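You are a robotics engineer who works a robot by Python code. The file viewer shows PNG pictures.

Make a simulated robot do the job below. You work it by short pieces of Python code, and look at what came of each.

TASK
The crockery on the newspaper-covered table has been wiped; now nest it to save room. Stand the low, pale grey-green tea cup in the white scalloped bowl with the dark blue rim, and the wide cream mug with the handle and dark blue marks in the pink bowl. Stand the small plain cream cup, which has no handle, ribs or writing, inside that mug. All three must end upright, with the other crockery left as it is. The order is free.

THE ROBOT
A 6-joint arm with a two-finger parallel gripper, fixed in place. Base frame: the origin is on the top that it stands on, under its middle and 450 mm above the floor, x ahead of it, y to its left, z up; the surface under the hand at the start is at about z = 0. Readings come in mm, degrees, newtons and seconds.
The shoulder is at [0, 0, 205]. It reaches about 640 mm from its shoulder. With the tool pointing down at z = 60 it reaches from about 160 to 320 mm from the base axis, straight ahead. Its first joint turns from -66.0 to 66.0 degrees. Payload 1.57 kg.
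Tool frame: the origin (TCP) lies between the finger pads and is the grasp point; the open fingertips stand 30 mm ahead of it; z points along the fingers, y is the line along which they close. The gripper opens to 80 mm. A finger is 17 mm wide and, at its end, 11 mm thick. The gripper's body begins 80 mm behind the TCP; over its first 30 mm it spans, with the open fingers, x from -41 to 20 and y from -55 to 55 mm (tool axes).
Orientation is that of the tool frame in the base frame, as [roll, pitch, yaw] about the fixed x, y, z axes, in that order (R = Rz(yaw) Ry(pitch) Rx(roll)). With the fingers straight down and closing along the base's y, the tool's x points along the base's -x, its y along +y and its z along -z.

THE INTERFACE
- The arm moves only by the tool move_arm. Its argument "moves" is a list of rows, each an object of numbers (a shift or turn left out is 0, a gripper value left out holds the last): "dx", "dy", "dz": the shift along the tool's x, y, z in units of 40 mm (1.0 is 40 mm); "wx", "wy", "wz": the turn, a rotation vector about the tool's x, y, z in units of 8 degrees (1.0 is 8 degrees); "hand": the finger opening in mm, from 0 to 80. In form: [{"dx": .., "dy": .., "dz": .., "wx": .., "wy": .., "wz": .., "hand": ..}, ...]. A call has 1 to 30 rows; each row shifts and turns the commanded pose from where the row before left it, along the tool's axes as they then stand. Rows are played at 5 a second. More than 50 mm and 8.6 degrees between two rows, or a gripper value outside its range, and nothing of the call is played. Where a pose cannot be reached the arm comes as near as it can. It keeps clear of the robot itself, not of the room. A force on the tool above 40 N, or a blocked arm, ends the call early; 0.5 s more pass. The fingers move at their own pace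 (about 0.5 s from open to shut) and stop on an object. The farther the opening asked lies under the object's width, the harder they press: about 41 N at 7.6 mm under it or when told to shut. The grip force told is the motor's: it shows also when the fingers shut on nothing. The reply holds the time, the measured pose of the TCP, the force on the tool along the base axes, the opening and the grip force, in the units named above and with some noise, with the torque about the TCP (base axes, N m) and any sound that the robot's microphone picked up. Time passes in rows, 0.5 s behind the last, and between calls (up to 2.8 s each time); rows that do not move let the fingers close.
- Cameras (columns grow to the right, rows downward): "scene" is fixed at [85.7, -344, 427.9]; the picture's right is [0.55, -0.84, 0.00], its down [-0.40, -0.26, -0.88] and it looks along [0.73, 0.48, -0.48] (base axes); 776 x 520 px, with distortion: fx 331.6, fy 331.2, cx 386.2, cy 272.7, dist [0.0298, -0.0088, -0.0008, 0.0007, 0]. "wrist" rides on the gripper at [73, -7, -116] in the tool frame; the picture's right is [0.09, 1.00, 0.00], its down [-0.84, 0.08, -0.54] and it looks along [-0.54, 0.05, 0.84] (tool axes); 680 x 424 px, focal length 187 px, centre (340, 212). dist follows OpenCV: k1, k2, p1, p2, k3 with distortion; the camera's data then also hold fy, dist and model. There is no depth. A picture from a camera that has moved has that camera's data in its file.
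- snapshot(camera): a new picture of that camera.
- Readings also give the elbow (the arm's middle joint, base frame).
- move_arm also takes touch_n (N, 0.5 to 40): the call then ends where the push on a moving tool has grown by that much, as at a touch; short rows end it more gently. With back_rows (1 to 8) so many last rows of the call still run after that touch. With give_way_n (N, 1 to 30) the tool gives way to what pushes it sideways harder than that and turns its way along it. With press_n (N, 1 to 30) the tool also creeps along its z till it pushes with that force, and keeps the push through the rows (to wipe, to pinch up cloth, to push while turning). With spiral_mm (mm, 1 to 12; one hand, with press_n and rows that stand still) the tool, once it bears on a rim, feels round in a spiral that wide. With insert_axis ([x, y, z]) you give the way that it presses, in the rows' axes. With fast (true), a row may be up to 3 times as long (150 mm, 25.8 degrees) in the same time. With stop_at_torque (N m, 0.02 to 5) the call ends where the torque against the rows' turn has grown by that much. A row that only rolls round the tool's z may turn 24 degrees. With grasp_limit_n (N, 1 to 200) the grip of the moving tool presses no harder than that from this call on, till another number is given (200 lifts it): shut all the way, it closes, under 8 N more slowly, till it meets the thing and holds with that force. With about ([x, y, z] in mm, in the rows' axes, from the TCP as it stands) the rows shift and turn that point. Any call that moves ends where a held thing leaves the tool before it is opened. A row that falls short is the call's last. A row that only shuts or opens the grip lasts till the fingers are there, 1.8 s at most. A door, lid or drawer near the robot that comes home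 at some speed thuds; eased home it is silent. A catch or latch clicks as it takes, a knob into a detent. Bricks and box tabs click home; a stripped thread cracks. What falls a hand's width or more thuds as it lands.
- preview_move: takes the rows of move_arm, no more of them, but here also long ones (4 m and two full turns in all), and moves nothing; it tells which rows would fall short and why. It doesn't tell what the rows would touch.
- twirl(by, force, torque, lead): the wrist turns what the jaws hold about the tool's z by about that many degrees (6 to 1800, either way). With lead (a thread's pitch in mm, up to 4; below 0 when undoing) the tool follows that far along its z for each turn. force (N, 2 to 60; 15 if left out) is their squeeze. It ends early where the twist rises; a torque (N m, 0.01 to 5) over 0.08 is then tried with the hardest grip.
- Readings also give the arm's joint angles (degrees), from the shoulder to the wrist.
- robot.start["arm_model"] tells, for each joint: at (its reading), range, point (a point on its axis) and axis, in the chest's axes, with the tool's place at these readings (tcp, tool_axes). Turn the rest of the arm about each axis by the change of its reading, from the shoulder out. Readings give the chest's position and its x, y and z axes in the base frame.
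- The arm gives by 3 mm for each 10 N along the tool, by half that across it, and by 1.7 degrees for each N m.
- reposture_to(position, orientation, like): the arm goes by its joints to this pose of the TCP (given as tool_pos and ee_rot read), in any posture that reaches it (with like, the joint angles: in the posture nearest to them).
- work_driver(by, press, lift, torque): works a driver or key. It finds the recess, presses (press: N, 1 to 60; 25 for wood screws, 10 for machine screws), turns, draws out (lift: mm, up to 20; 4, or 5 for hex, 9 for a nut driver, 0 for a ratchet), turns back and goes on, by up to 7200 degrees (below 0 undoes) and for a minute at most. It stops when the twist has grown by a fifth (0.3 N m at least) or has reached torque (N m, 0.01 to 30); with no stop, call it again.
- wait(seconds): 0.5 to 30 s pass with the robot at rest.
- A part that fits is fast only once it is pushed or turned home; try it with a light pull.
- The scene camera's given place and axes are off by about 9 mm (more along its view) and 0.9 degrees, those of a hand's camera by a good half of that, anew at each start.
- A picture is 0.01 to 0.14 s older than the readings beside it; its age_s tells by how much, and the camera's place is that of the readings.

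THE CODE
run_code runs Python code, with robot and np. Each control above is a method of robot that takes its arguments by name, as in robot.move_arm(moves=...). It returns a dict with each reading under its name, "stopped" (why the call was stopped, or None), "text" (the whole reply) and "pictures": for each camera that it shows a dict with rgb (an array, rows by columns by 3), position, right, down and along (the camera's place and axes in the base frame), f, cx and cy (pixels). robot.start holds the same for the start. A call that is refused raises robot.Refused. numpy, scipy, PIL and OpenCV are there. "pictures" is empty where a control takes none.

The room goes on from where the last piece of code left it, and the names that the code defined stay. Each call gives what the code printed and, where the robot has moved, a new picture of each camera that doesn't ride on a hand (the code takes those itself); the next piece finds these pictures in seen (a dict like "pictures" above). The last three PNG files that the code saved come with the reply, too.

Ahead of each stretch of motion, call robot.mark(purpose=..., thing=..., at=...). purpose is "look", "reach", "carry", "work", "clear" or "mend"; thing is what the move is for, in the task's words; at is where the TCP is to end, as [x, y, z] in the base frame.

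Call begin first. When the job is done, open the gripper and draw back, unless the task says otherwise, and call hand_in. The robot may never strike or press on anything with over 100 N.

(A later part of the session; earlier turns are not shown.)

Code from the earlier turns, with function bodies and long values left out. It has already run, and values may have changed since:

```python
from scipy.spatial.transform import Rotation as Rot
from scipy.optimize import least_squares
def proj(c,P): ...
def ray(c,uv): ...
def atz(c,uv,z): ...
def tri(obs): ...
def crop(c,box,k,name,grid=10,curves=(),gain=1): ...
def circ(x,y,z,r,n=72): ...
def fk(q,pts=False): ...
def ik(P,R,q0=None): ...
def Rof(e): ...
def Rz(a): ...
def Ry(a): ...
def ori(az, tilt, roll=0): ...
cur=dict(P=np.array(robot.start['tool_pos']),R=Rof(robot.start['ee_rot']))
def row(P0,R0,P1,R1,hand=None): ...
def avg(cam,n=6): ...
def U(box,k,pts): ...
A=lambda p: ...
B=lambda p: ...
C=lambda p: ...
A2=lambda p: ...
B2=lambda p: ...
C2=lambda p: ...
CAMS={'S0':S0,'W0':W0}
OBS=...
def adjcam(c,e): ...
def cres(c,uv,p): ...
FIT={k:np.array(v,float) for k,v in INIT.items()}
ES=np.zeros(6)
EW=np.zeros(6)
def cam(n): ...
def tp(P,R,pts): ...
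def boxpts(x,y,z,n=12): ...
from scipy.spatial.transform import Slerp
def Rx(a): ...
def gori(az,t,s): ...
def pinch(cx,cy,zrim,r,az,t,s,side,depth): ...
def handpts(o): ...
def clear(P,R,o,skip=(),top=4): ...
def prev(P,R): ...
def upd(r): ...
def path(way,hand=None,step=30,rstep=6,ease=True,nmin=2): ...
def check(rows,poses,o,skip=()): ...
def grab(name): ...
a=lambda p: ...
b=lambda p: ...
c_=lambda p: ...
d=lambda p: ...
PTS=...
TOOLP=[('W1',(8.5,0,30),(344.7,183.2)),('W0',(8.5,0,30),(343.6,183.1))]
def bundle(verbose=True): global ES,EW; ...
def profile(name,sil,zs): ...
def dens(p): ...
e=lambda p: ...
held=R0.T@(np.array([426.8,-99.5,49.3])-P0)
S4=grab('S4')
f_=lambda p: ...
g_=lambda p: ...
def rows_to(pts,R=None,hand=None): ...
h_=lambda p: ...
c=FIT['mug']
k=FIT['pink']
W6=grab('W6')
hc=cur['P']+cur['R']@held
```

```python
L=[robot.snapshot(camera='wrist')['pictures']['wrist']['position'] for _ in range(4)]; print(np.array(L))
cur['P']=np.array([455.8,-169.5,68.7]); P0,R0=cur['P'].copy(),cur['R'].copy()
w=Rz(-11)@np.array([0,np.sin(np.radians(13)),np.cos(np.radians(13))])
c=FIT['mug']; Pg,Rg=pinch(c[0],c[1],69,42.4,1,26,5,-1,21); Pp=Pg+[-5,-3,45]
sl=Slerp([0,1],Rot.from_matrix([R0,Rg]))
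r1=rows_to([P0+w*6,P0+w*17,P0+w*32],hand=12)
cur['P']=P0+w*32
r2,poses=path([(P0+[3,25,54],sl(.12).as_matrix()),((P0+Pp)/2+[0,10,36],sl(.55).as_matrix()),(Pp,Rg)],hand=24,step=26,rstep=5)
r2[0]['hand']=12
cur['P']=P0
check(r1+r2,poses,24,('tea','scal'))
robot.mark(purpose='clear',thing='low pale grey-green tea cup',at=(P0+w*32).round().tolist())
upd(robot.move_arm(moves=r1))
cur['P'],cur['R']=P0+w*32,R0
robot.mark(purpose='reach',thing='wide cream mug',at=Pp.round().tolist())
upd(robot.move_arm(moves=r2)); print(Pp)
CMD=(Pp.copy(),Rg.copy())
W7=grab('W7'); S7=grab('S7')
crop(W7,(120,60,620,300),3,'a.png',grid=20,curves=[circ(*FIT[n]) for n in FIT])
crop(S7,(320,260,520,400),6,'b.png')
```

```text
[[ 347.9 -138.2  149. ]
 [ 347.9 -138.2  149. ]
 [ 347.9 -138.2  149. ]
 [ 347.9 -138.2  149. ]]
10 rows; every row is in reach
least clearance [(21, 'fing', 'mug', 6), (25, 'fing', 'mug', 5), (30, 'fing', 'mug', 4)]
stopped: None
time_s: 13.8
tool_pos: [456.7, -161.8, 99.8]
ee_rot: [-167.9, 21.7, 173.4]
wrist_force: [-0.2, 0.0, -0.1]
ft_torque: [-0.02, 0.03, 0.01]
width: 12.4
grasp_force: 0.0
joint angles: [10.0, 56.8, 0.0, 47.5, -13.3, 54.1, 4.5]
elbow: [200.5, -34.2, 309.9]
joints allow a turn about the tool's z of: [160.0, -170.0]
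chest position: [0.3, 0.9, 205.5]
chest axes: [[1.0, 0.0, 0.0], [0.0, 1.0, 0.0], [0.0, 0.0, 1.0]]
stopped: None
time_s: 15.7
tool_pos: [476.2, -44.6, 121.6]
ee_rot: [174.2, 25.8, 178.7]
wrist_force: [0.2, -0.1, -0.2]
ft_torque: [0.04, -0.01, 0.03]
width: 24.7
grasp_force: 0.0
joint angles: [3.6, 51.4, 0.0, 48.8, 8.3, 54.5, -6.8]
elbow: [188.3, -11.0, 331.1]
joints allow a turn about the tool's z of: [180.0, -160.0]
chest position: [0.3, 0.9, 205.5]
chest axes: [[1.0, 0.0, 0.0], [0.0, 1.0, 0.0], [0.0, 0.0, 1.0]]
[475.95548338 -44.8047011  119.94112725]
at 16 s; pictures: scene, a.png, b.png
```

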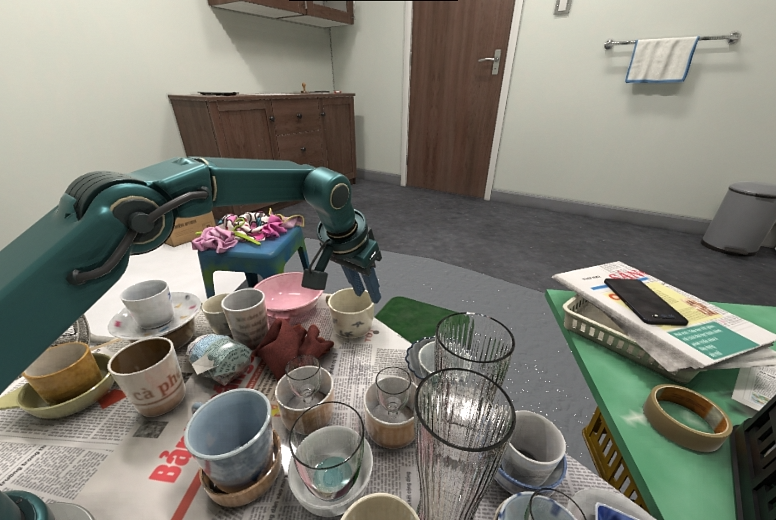

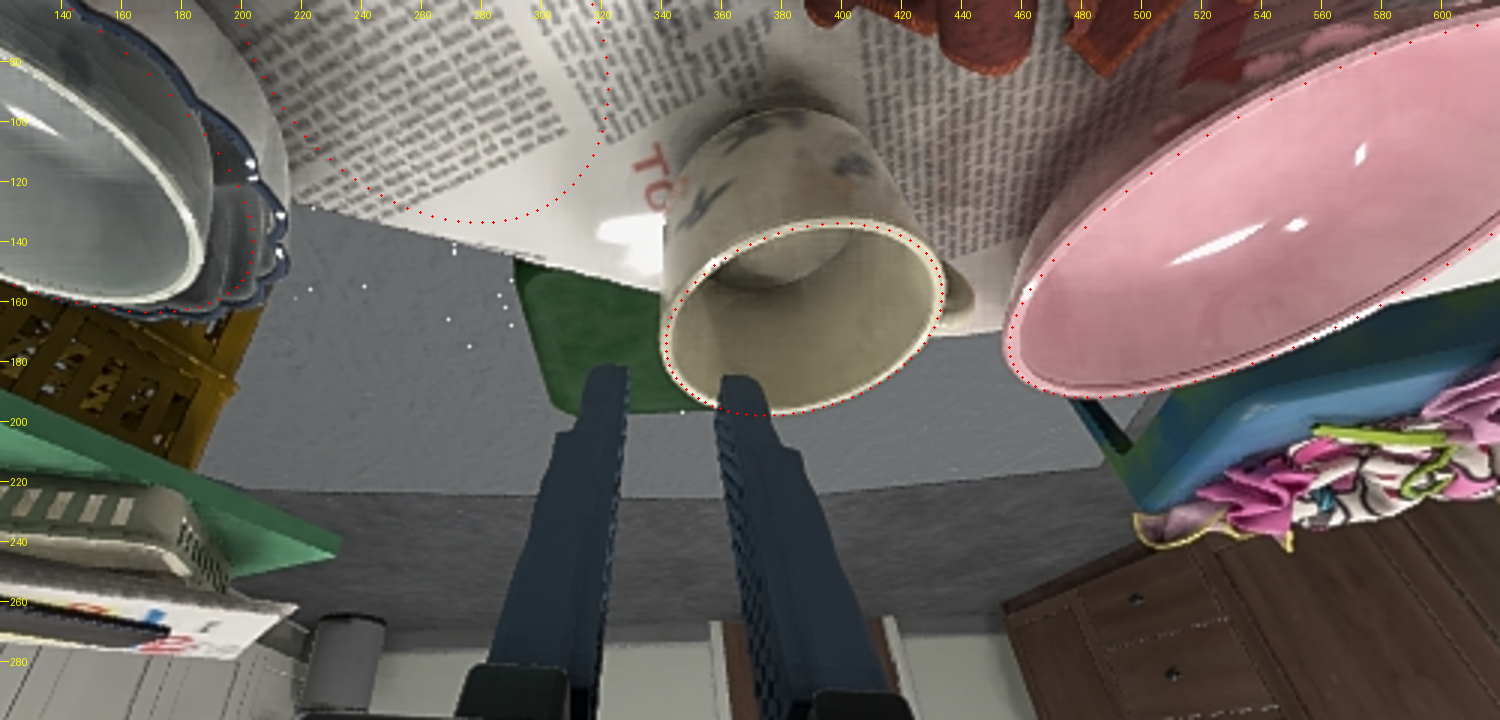

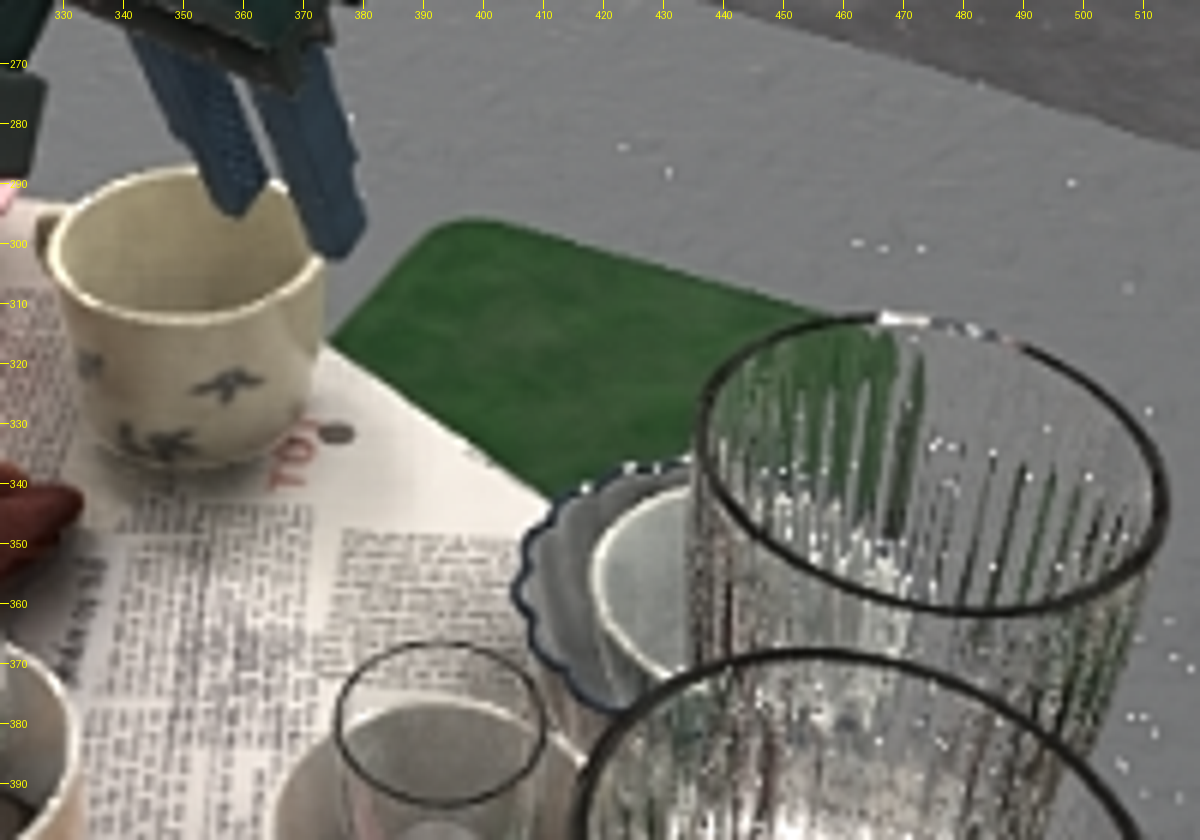

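```python
crop(W7,(40,20,240,190),6,'a.png',grid=20)
def tcirc(p,r,n=180):
    R=Rot.from_rotvec(np.radians([p[3],p[4],0])).as_matrix(); return circ(0,0,0,r,n)@R.T+p[:3]
def pres(c,uv,pts):
    pl=proj(c,pts); a=pl; b=np.roll(pl,-1,0); d=b-a
    t=np.clip(((uv[:,None]-a)*d).sum(2)/(d*d).sum(1),0,1); v=uv[:,None]-(a+t[...,None]*d)
    D=np.linalg.norm(v,axis=2); j=D.argmin(1); i=np.arange(len(uv))
    return D[i,j]*np.sign(d[j,0]*v[i,j,1]-d[j,1]*v[i,j,0])
def tfit(obs,p0,r):
    f=lambda p:np.concatenate([pres(cam(cn),uv,tcirc(p,r)) for cn,uv in obs])
    s=least_squares(f,np.r_[p0,0,0].astype(float)); print('centre',s.x[:3].round(1),'tilt xy',s.x[3:].round(1),'rms',np.sqrt(np.mean(s.fun**2)).round(2)); return s.x
i6=lambda p:U((200,100),6,p); i7=lambda p:U((120,60),3,p); s7=lambda p:U((320,260),6,p)
tfit([('W6',i6([(338,440),(370,360),(480,318),(600,332),(720,385),(830,470),(895,570),(895,650),(840,705),(660,718),(540,680),(430,605),(360,510)])),('W7',i7([(10,55),(100,115),(170,190),(197,255),(170,295),(110,303),(30,292)])),('S7',s7([(598,580),(620,525),(680,492),(620,640),(670,677)]))],(456,-208,57),38.1)
tfit([('W6',i6([(305,350),(350,240),(430,220),(490,175),(575,200),(650,183),(760,245),(850,260),(920,340),(1010,410),(1065,520),(1050,630),(862,742),(318,440)])),('W7',i7([(110,20),(195,100),(250,150),(280,215),(285,265),(250,305),(170,319),(90,312)])),('S7',s7([(517,595),(528,535),(570,497),(640,467),(535,650),(590,700)]))],(456,-200,51),50.9)
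```

```text
centre [ 456.2 -204.8   57.2] tilt xy [ 0.2 -1. ] rms 0.66
centre [ 455.  -197.1   53.2] tilt xy [-0.5  0.7] rms 1.39
at 16 s; pictures: a.png
```

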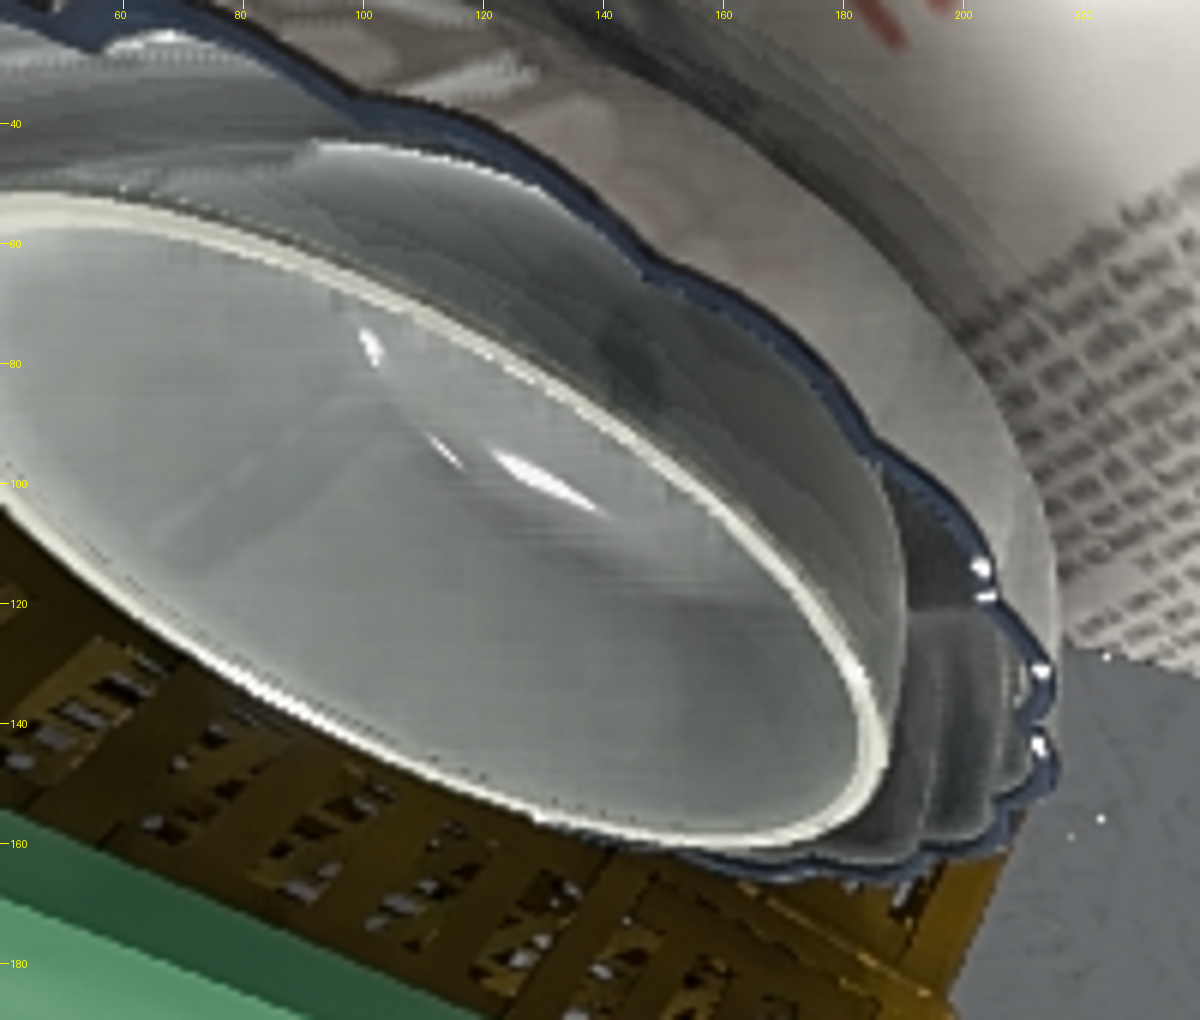

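```python
def sync(): cur['P'],cur['R']=CMD[0].copy(),CMD[1].copy()
sync()
Pg2=Pg+[0,0,-0.7]
rows,poses=path([(Pg2+[-1,-1.5,20],Rg),(Pg2,Rg)],hand=24,step=18)
robot.mark(purpose='reach',thing='wide cream mug',at=Pg2.round().tolist())
upd(robot.move_arm(moves=rows)); CMD=(Pg2,Rg); print(Pg2)
W8=grab('W8')
crop(W8,(260,90,520,280),5,'a.png',grid=20,curves=[circ(*FIT['mug'])])
```

```text
stopped: None
time_s: 17.1
tool_pos: [480.2, -40.9, 74.3]
ee_rot: [174.2, 25.8, 178.7]
wrist_force: [-0.3, 0.2, 0.1]
ft_torque: [0.01, 0.0, -0.02]
width: 24.7
grasp_force: 0.0
joint angles: [3.1, 55.9, 0.0, 53.2, 9.2, 45.7, -8.0]
elbow: [200.4, -11.6, 313.1]
joints allow a turn about the tool's z of: [180.0, -160.0]
chest position: [0.3, 0.9, 205.5]
chest axes: [[1.0, 0.0, 0.0], [0.0, 1.0, 0.0], [0.0, 0.0, 1.0]]
[480.95548338 -41.8047011   74.24112725]
at 17 s; pictures: scene, a.png
```

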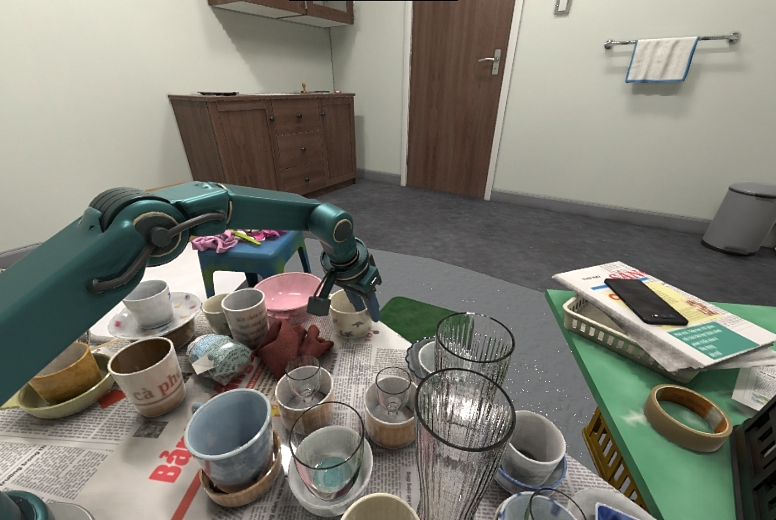

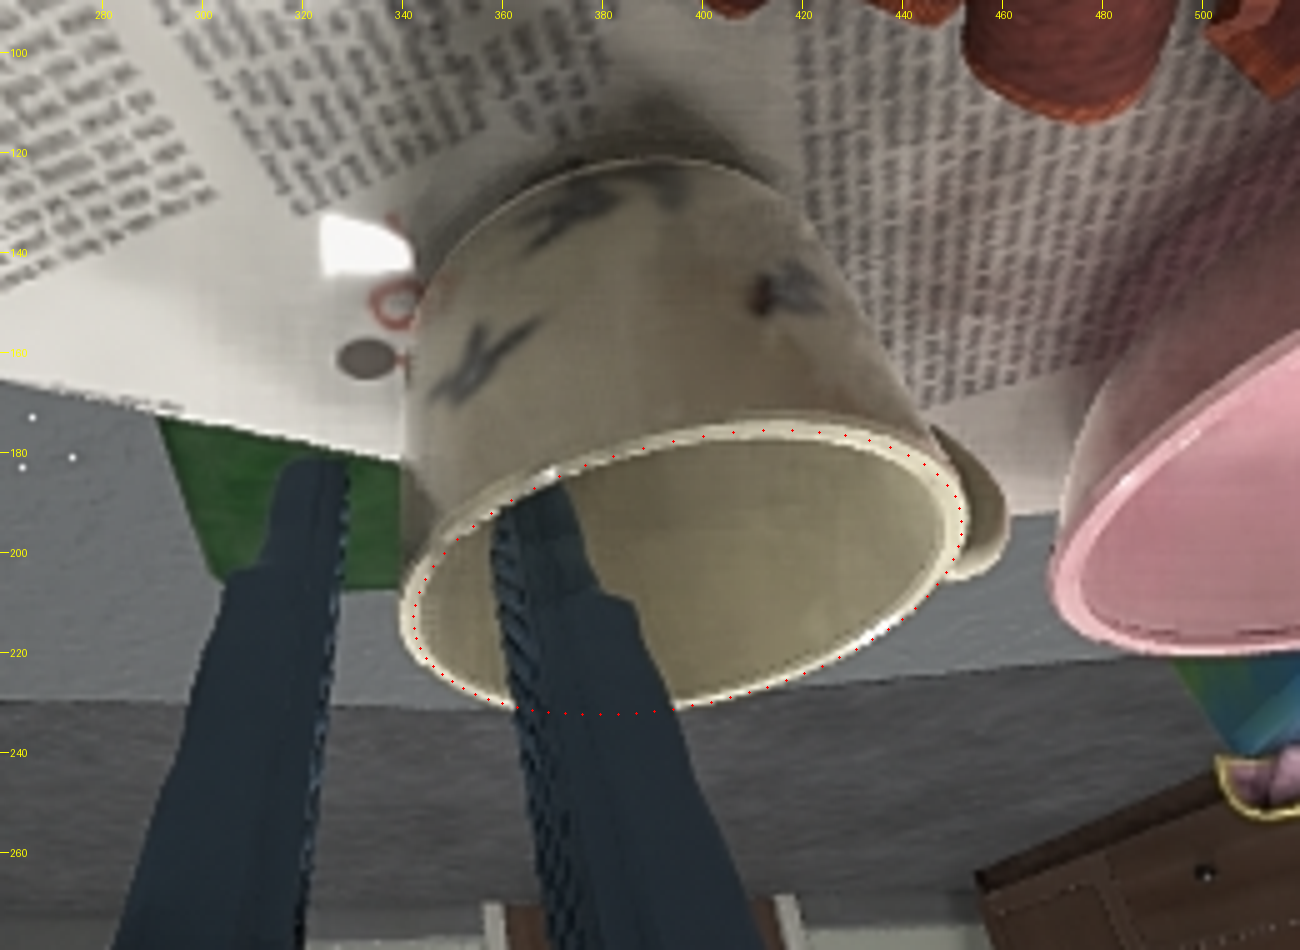

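```python
sync(); Pg3=Pg2+[0.3,-1.0,0]
robot.mark(purpose='reach',thing='wide cream mug',at=Pg3.round().tolist())
upd(robot.move_arm(moves=[row(cur['P'],cur['R'],Pg3,Rg,10),dict(hand=0)])); CMD=(Pg3,Rg)
W9=grab('W9')
crop(W9,(260,90,520,280),5,'a.png',grid=20,curves=[circ(*FIT['mug'])])
```

```text
stopped: None
time_s: 17.9
tool_pos: [480.4, -42.1, 75.7]
ee_rot: [174.0, 25.7, 178.5]
wrist_force: [0.5, 1.2, 0.8]
ft_torque: [0.04, 0.07, 0.0]
width: 5.5
grasp_force: 41.0
joint angles: [3.2, 56.0, 0.0, 52.4, 9.2, 46.4, -8.0]
elbow: [202.2, -12.3, 313.8]
joints allow a turn about the tool's z of: [180.0, -160.0]
chest position: [0.3, 0.9, 205.5]
chest axes: [[1.0, 0.0, 0.0], [0.0, 1.0, 0.0], [0.0, 0.0, 1.0]]
at 18 s; pictures: scene, a.png
```

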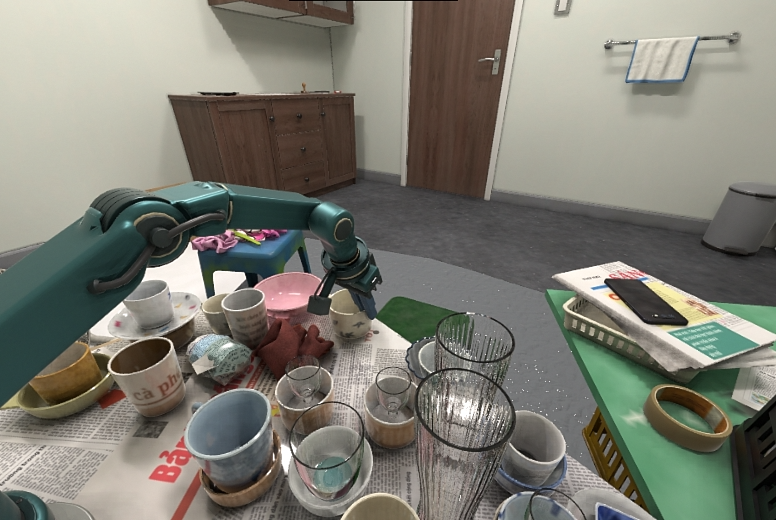

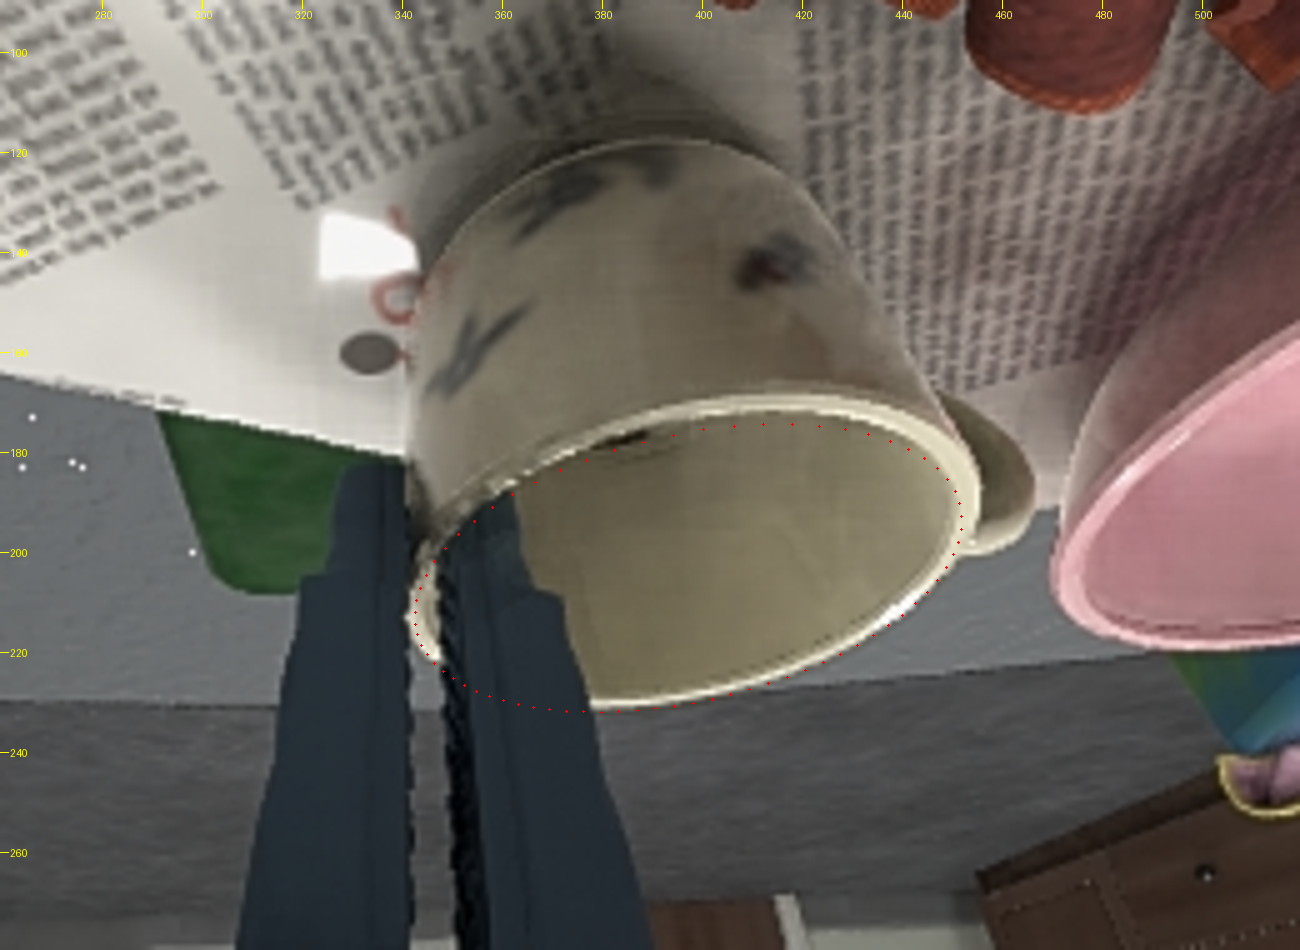

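```python
j=lambda p:U((260,90),5,p)
p=tfit([('W9',j([(418,610),(435,550),(520,475),(650,418),(780,402),(890,420),(955,465),(972,515),(940,575),(860,635),(750,682),(620,706),(435,655)]))],(486,1,69),42.4)
held=cur['R'].T@(np.array([484.5,1.2,69.3])-cur['P'])
sync(); P0,R0=cur['P'].copy(),cur['R'].copy(); R1=Rz(9)@R0
Pa=np.array([*FIT['pink'][:2],69.3+63])-R1@held
rows,poses=path([(P0+[0,0,32],R0),(P0+[-2,14,60],Rz(1)@R0),((P0+Pa)/2+[0,0,35],Rz(4.5)@R0),(Pa,R1)],step=22)
check(rows,poses,5,('tea','mug','pink'))
robot.mark(purpose='carry',thing='wide cream mug',at=Pa.round().tolist())
upd(robot.move_arm(moves=rows)); print(Pa); CMD=(Pa,R1)
W10=grab('W10'); S10=grab('S10')
hc=cur['P']+cur['R']@held
crop(W10,(240,0,680,270),3,'a.png',grid=20,curves=[circ(*FIT[n]) for n in ('pink','small','pat')]+[circ(*hc,42.4)])
crop(S10,(170,200,380,350),6,'b.png',curves=[circ(*hc,42.4),circ(*FIT['pink'])])
```

```text
centre [485.7   1.2  68.5] tilt xy [ 0.  -0.6] rms 0.36
12 rows; every row is in reach
least clearance [(38, 'cam', 'st1', 0), (51, 'cam', 'st1', 1), (68, 'cam', 'st1', 2)]
stopped: None
time_s: 20.8
tool_pos: [472.4, 116.5, 138.3]
ee_rot: [174.3, 26.0, -172.4]
wrist_force: [0.6, -0.2, -1.9]
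ft_torque: [-0.07, -0.01, 0.0]
width: 5.5
grasp_force: 41.1
joint angles: [-18.2, 52.7, 0.0, 42.1, 1.3, 58.7, 8.8]
elbow: [186.2, 60.1, 320.9]
joints allow a turn about the tool's z of: [160.0, -180.0]
chest position: [0.3, 0.9, 205.5]
chest axes: [[1.0, 0.0, 0.0], [0.0, 1.0, 0.0], [0.0, 0.0, 1.0]]
[473.5895579  116.32842947 138.9897566 ]
at 21 s; pictures: scene, a.png, b.png
```

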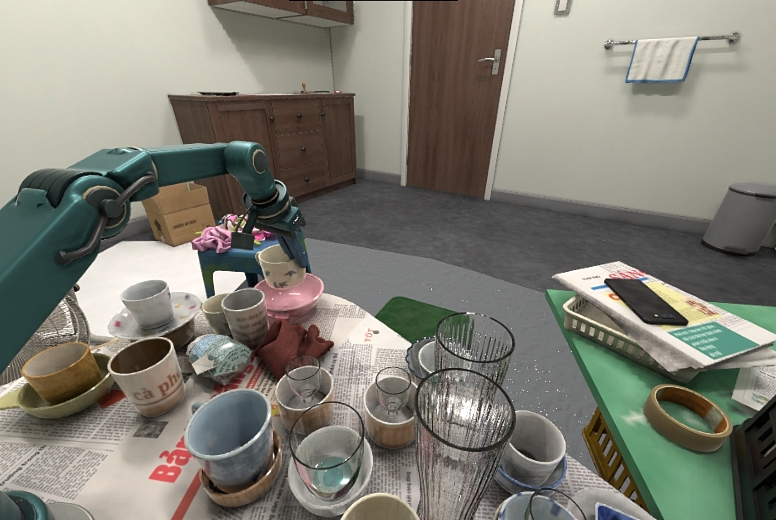

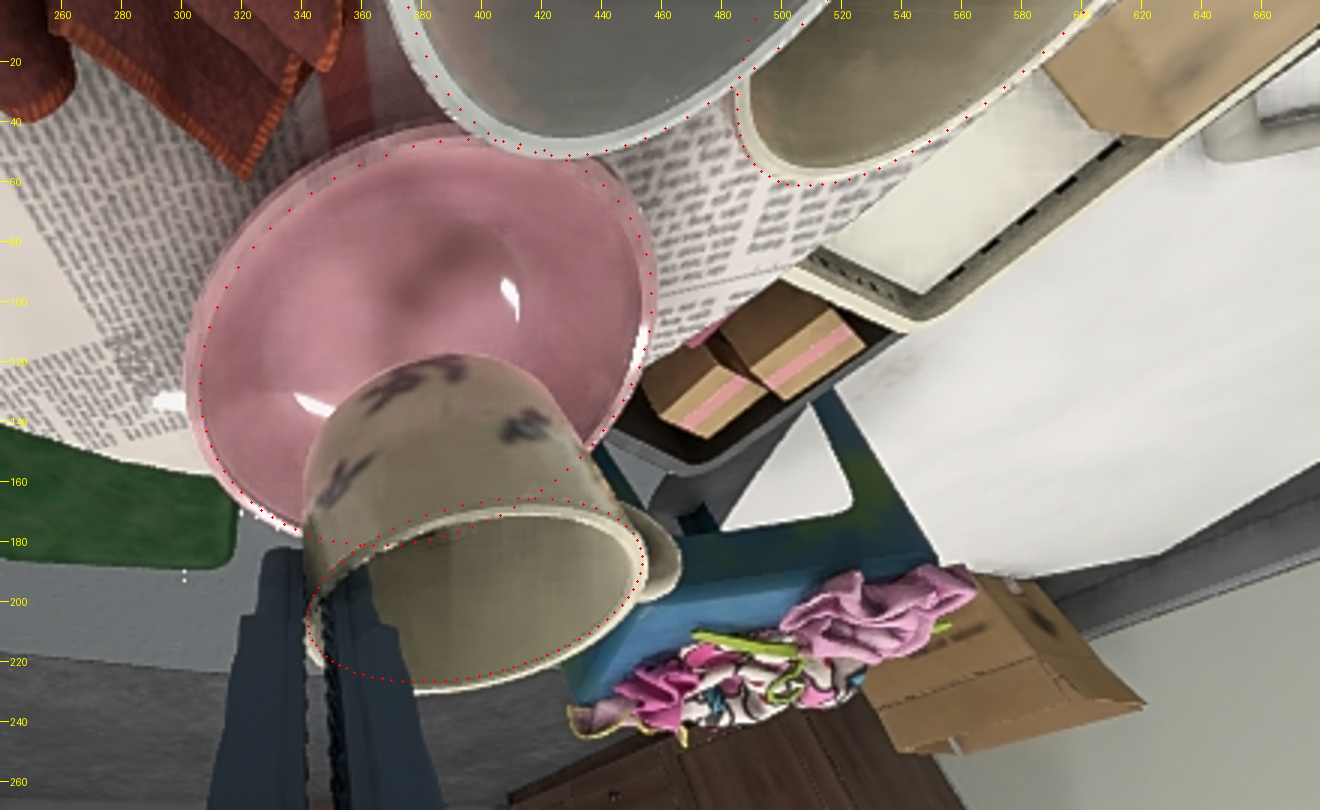

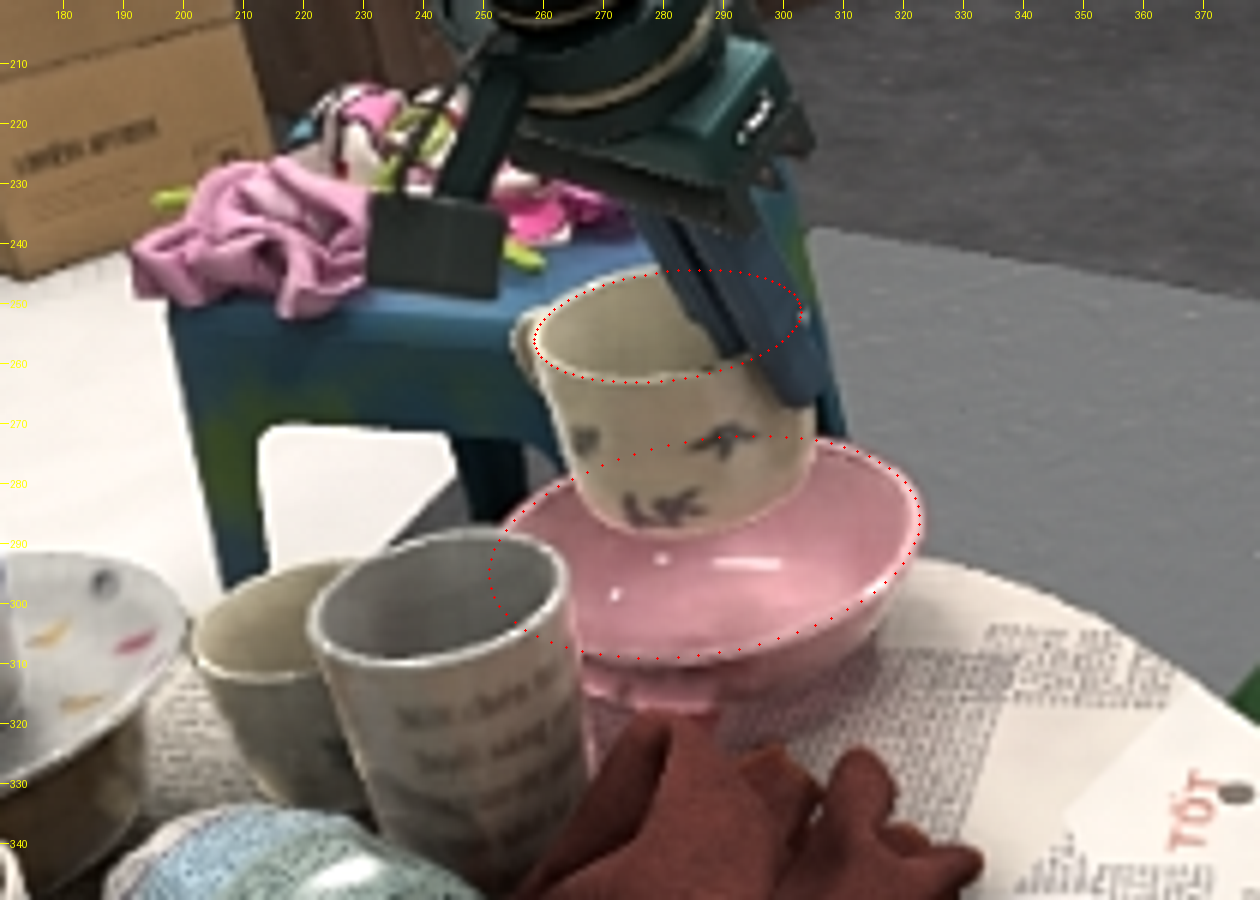

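```python
k_=lambda p:U((240,0),3,p); s10=lambda p:U((170,200),6,p)
OBS['pink'].append(('W10',k_([(195,390),(205,325),(245,250),(310,188),(380,152),(450,139),(590,168),(630,220),(647,290),(638,360),(600,430),(215,465),(255,510),(295,530)])))
OBS['small'].append(('W10',k_([(743,100),(752,140),(780,168),(820,175),(880,160),(950,125),(1020,75),(1090,15)])))
OBS['pat'].append(('W10',k_([(403,5),(430,65),(470,115),(520,142),(570,147),(640,130),(720,90),(815,5)])))
OBS['pink'].append(('W7',i7([(1011,335),(1030,280),(1100,205),(1200,135),(1320,70),(1450,25),(1035,378),(1100,392),(1200,378),(1330,330),(1450,265)])))
OBS['mug'].append(('W7',i7([(665,340),(690,285),(760,238),(840,222),(910,240),(940,290),(915,350),(850,395),(790,412),(690,390)])))
OBS['mug'].append(('W8',j([(409,610),(435,555),(520,490),(640,445),(770,426),(880,440),(945,480),(958,530),(920,595),(830,655),(700,702),(490,700),(430,665)])))
PTS['dot']+= [('W8',j([(366,358)])[0]),('S10',s10([(1237,793)])[0])]
DV={}
def cam(n):
    c=adjcam(CAMS[n],ES if n[0]=='S' else EW)
    if n in DV: c['position']=c['position']+DV[n]
    return c
def bundle(show=()):
    global ES,EW
    names=list(OBS); pn=list(PTS); wn=sorted({cn for n in names for cn,_ in OBS[n] if cn[0]=='W'}); o1=12+4*len(names); o2=o1+3*len(pn)
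    def f(x):
        used={cn for n in names for cn,_ in OBS[n]}|{cn for n in pn for cn,_ in PTS[n]}
        cs={n:adjcam(CAMS[n],x[:6] if n[0]=='S' else x[6:12]) for n in used}
        r=[x[:3]/np.array([4,4,7]),x[3:6]/.55,x[6:9]/np.array([2.5,2.5,4]),x[9:12]/.33,x[o2:]/.8]
        for cn,p,uv in TOOLP: r.append((proj(cs[cn],tp(*CAMS[cn]['tcp'],[p]))[0]-uv)/np.array([.4,1.5]))
        for i,n in enumerate(wn): cs[n]['position']=cs[n]['position']+x[o2+3*i:o2+3*i+3]
        for i,n in enumerate(names):
            p=x[12+4*i:16+4*i]
            for cn,uv in OBS[n]: r.append(cres(cs[cn],uv,p)/(1.5 if n=='scal' else .6))
        for i,n in enumerate(pn):
            P=x[o1+3*i:][:3]
            for cn,uv in PTS[n]: r.append((proj(cs[cn],P)[0]-uv)/1.)
        return np.concatenate(r)
    x0=np.r_[ES,EW,np.concatenate([FIT[n] for n in names]),np.concatenate([tri([(cam(c),uv) for c,uv in PTS[n]])[0] for n in pn]),np.concatenate([DV.get(n,np.zeros(3)) for n in wn])]
    s=least_squares(f,x0,loss='soft_l1',x_scale='jac',max_nfev=12); x=s.x
    sd=np.sqrt(np.diag(np.linalg.pinv(s.jac.T@s.jac)))
    ES,EW=x[:6],x[6:12]; print('ES',ES.round(2),'EW',EW.round(2),sd[6:12].round(2))
    for i,n in enumerate(wn): DV[n]=x[o2+3*i:o2+3*i+3]
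    print({n:DV[n].round(1).tolist() for n in wn})
    for i,n in enumerate(names):
        FIT[n]=x[12+4*i:16+4*i]
        if n in show: print(n,FIT[n].round(1),sd[12+4*i:16+4*i].round(1),[(cn,round(float(np.sqrt(np.mean(cres(cam(cn),uv,FIT[n])**2))),2)) for cn,uv in OBS[n]])
    for i,n in enumerate(pn): print(n,x[o1+3*i:][:3].round(1))
bundle(('mug','pink','small','pat','tea'))
pm=tfit([('W10',k_([(312,630),(330,590),(400,540),(470,515),(540,508),(600,520),(635,548),(642,580),(610,630),(540,670),(470,688),(420,691)])),('S10',s10([(535,338),(560,305),(620,275),(560,368),(630,380),(700,374)]))],hc,FIT['mug'][3])
```

```text
ES [-1.3   2.51  2.84 -0.89 -0.   -0.17] EW [-2.06 -0.46  1.6  -0.38 -0.12  0.12] [0.51 1.05 1.76 0.13 0.12 0.14]
{'W0': [-0.1, 0.1, 0.0], 'W1': [-0.0, 0.3, 0.1], 'W10': [0.4, 0.6, -1.1], 'W2': [-0.4, -0.6, 0.0], 'W3': [0.0, 0.1, -0.0], 'W4': [-0.7, -0.1, -0.2], 'W7': [0.4, 0.1, 1.0], 'W8': [0.6, 0.3, 0.2]}
tea [428.4 -98.7  49.5  38.2] [1.7 0.7 1.7 0.3] [('S0', 0.28), ('W0', 0.38), ('W1', 0.34), ('W2', 0.41)]
mug [489.4   1.3  68.5  42.6] [1.8 0.7 1.6 0.3] [('S0', 0.37), ('W0', 0.33), ('W1', 0.72), ('W2', 0.25), ('W7', 0.28), ('W8', 0.31)]
small [352.4 207.3  62.9  32.5] [1.7 1.8 2.4 0.3] [('S0', 0.25), ('W0', 0.22), ('W10', 0.58)]
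pat [352.4 129.2  99.9  33.7] [1.6 1.  1.9 0.2] [('S0', 0.26), ('W0', 0.55), ('W1', 0.73), ('S1', 0.49), ('W10', 0.38)]
pink [470.5 158.4  47.4  72.6] [1.8 1.2 2.  0.4] [('S0', 0.48), ('W0', 0.45), ('W1', 0.5), ('W10', 0.6), ('W7', 0.9)]
dot [501.7 -45.3   2.8]
clothtip [ 4.265e+02 -1.000e-01  7.500e+00]
mark [447.    9.2  42.2]
centre [473.5 163.2 131.2] tilt xy [ 0.3 -1.5] rms 0.29
at 21 s; pictures: none, as the robot has not moved
```

```python
sync(); xy=CMD[0][:2]+[-2,-3.2]
robot.mark(purpose='carry',thing='wide cream mug',at=[round(xy[0]),round(xy[1]),82])
r=robot.move_arm(moves=rows_to([(*(xy*.6+cur['P'][:2]*.4),131),(*xy,118),(*xy,106),(*xy,97)])); upd(r)
CMD=(np.array([*xy,97]),CMD[1]); sync()
r=robot.move_arm(moves=rows_to([(*xy,z) for z in [93,90,87.5,85.5,84,82.5,81,79.5,78,76.5,75,73.5]]),touch_n=3); upd(r)
W11=grab('W11'); S11=grab('S11')
crop(W11,(240,0,680,270),3,'a.png',grid=20,curves=[circ(*FIT[n]) for n in ('pink','small','pat')])
crop(S11,(170,200,380,350),6,'b.png',curves=[circ(*FIT['pink'])])
```

```text
stopped: None
time_s: 22.1
tool_pos: [470.5, 115.6, 97.9]
ee_rot: [174.2, 26.0, -172.3]
wrist_force: [0.1, 0.1, -2.3]
ft_torque: [-0.07, -0.03, 0.01]
width: 5.2
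grasp_force: 40.9
joint angles: [-18.0, 53.1, 0.0, 53.6, 1.6, 46.8, 8.3]
elbow: [184.8, 61.8, 322.8]
joints allow a turn about the tool's z of: [160.0, -180.0]
chest position: [0.3, 0.9, 205.5]
chest axes: [[1.0, 0.0, 0.0], [0.0, 1.0, 0.0], [0.0, 0.0, 1.0]]
stopped: stopped in row 8: the force on the tool changed by as much as was asked; the commanded pose now lies on the row's line, as far along as the tool got
time_s: 24.2
tool_pos: [469.7, 114.8, 83.2]
ee_rot: [174.3, 25.9, -172.4]
wrist_force: [0.5, -0.4, -1.2]
ft_torque: [-0.08, 0.02, -0.02]
width: 5.2
grasp_force: 40.7
joint angles: [-18.0, 54.0, 0.0, 55.6, 1.7, 43.9, 8.0]
elbow: [188.5, 61.7, 321.6]
joints allow a turn about the tool's z of: [160.0, -180.0]
chest position: [0.3, 0.9, 205.5]
chest axes: [[1.0, 0.0, 0.0], [0.0, 1.0, 0.0], [0.0, 0.0, 1.0]]
stopped in row 8: the force on the tool changed by as much as was asked; the commanded pose now lies on the row's line, as far along as the tool got
at 24 s; pictures: scene, a.png, b.png
```

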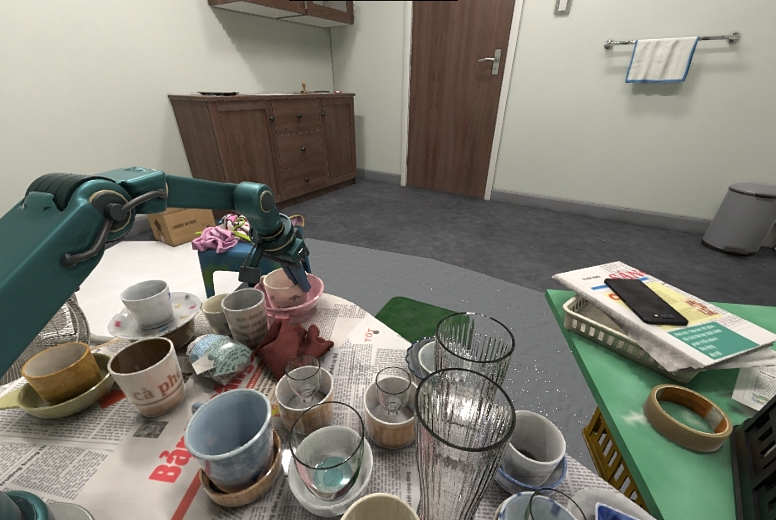

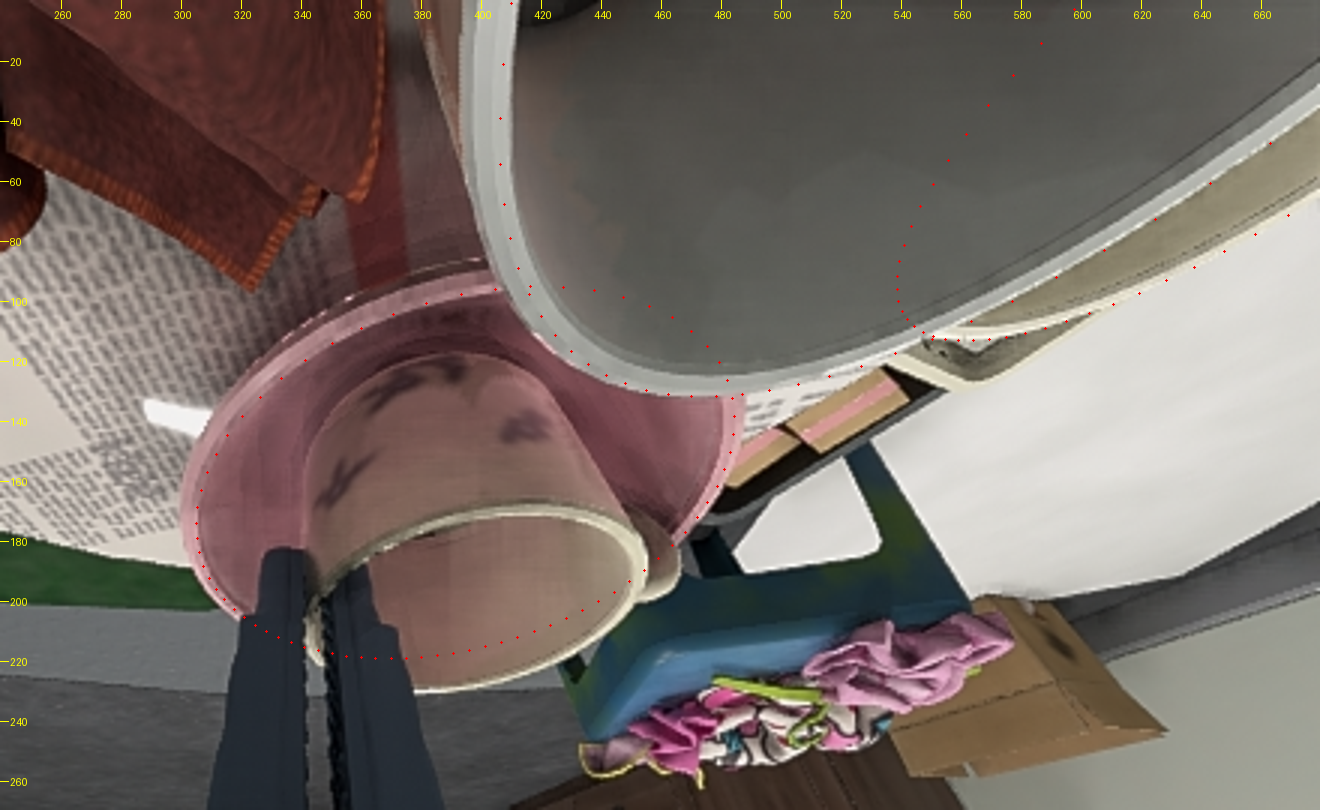

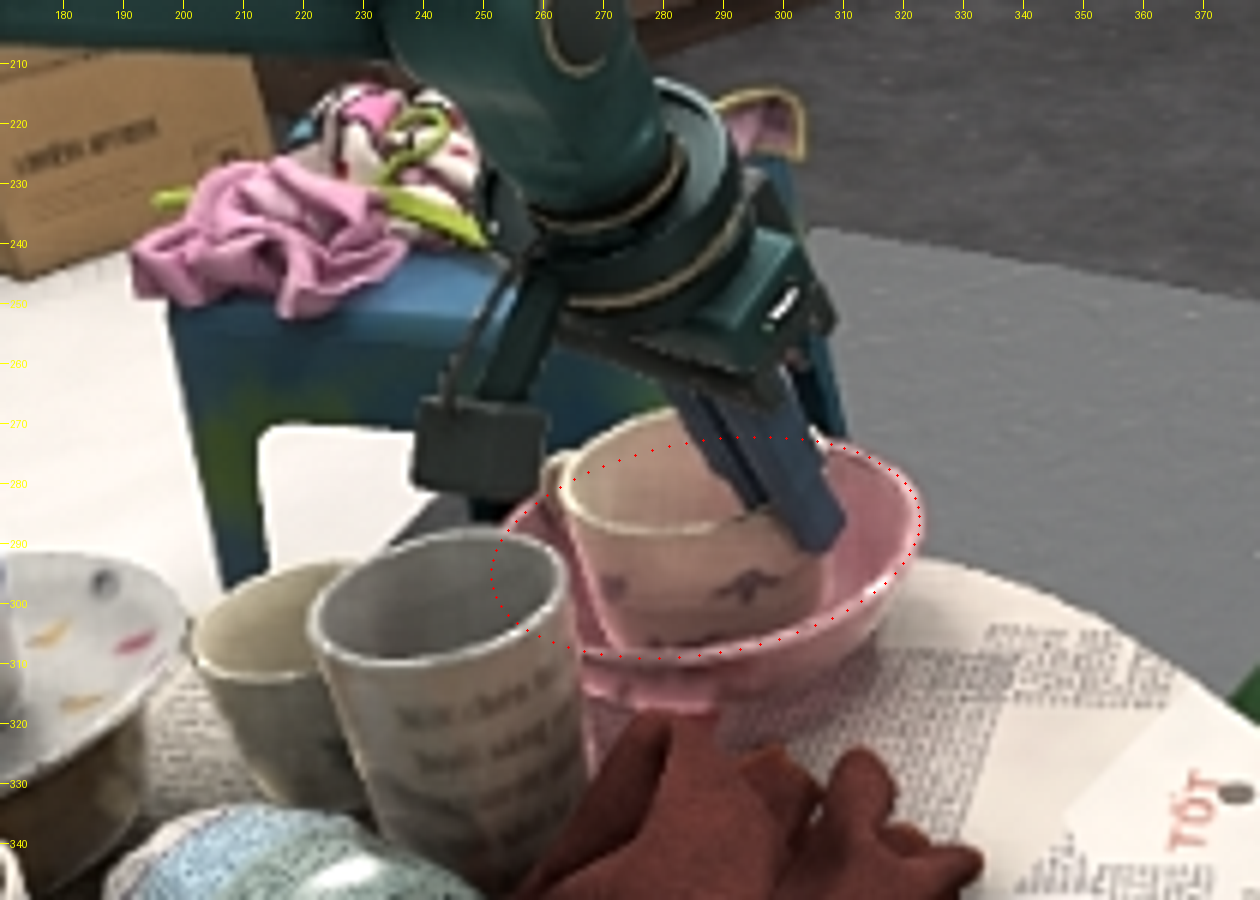

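```python
robot.mark(purpose='clear',thing='wide cream mug',at=cur['P'].round().tolist())
upd(robot.move_arm(moves=[dict(hand=20)]))
W12=grab('W12'); S12=grab('S12')
crop(W12,(280,80,520,260),5,'a.png',grid=20,curves=[circ(*FIT[n]) for n in ('pink',)])
crop(S12,(95,260,275,365),8,'b.png')
crop(cam('W0'),(410,140,580,250),8,'c.png')
```

```text
stopped: None
time_s: 24.8
tool_pos: [471.1, 115.7, 84.1]
ee_rot: [174.3, 26.0, -172.3]
wrist_force: [-0.3, 0.2, -0.2]
mean force: [0.1, 0.0, -0.54]
ft_torque: [0.01, 0.04, -0.01]
width: 20.1
grasp_force: 0.0
joint angles: [-18.0, 54.3, 0.0, 54.9, 1.6, 44.2, 8.1]
elbow: [186.7, 59.9, 317.5]
joints allow a turn about the tool's z of: [160.0, -180.0]
chest position: [0.3, 0.9, 205.5]
chest axes: [[1.0, 0.0, 0.0], [0.0, 1.0, 0.0], [0.0, 0.0, 1.0]]
at 25 s; pictures: scene, a.png, b.png, c.png
```

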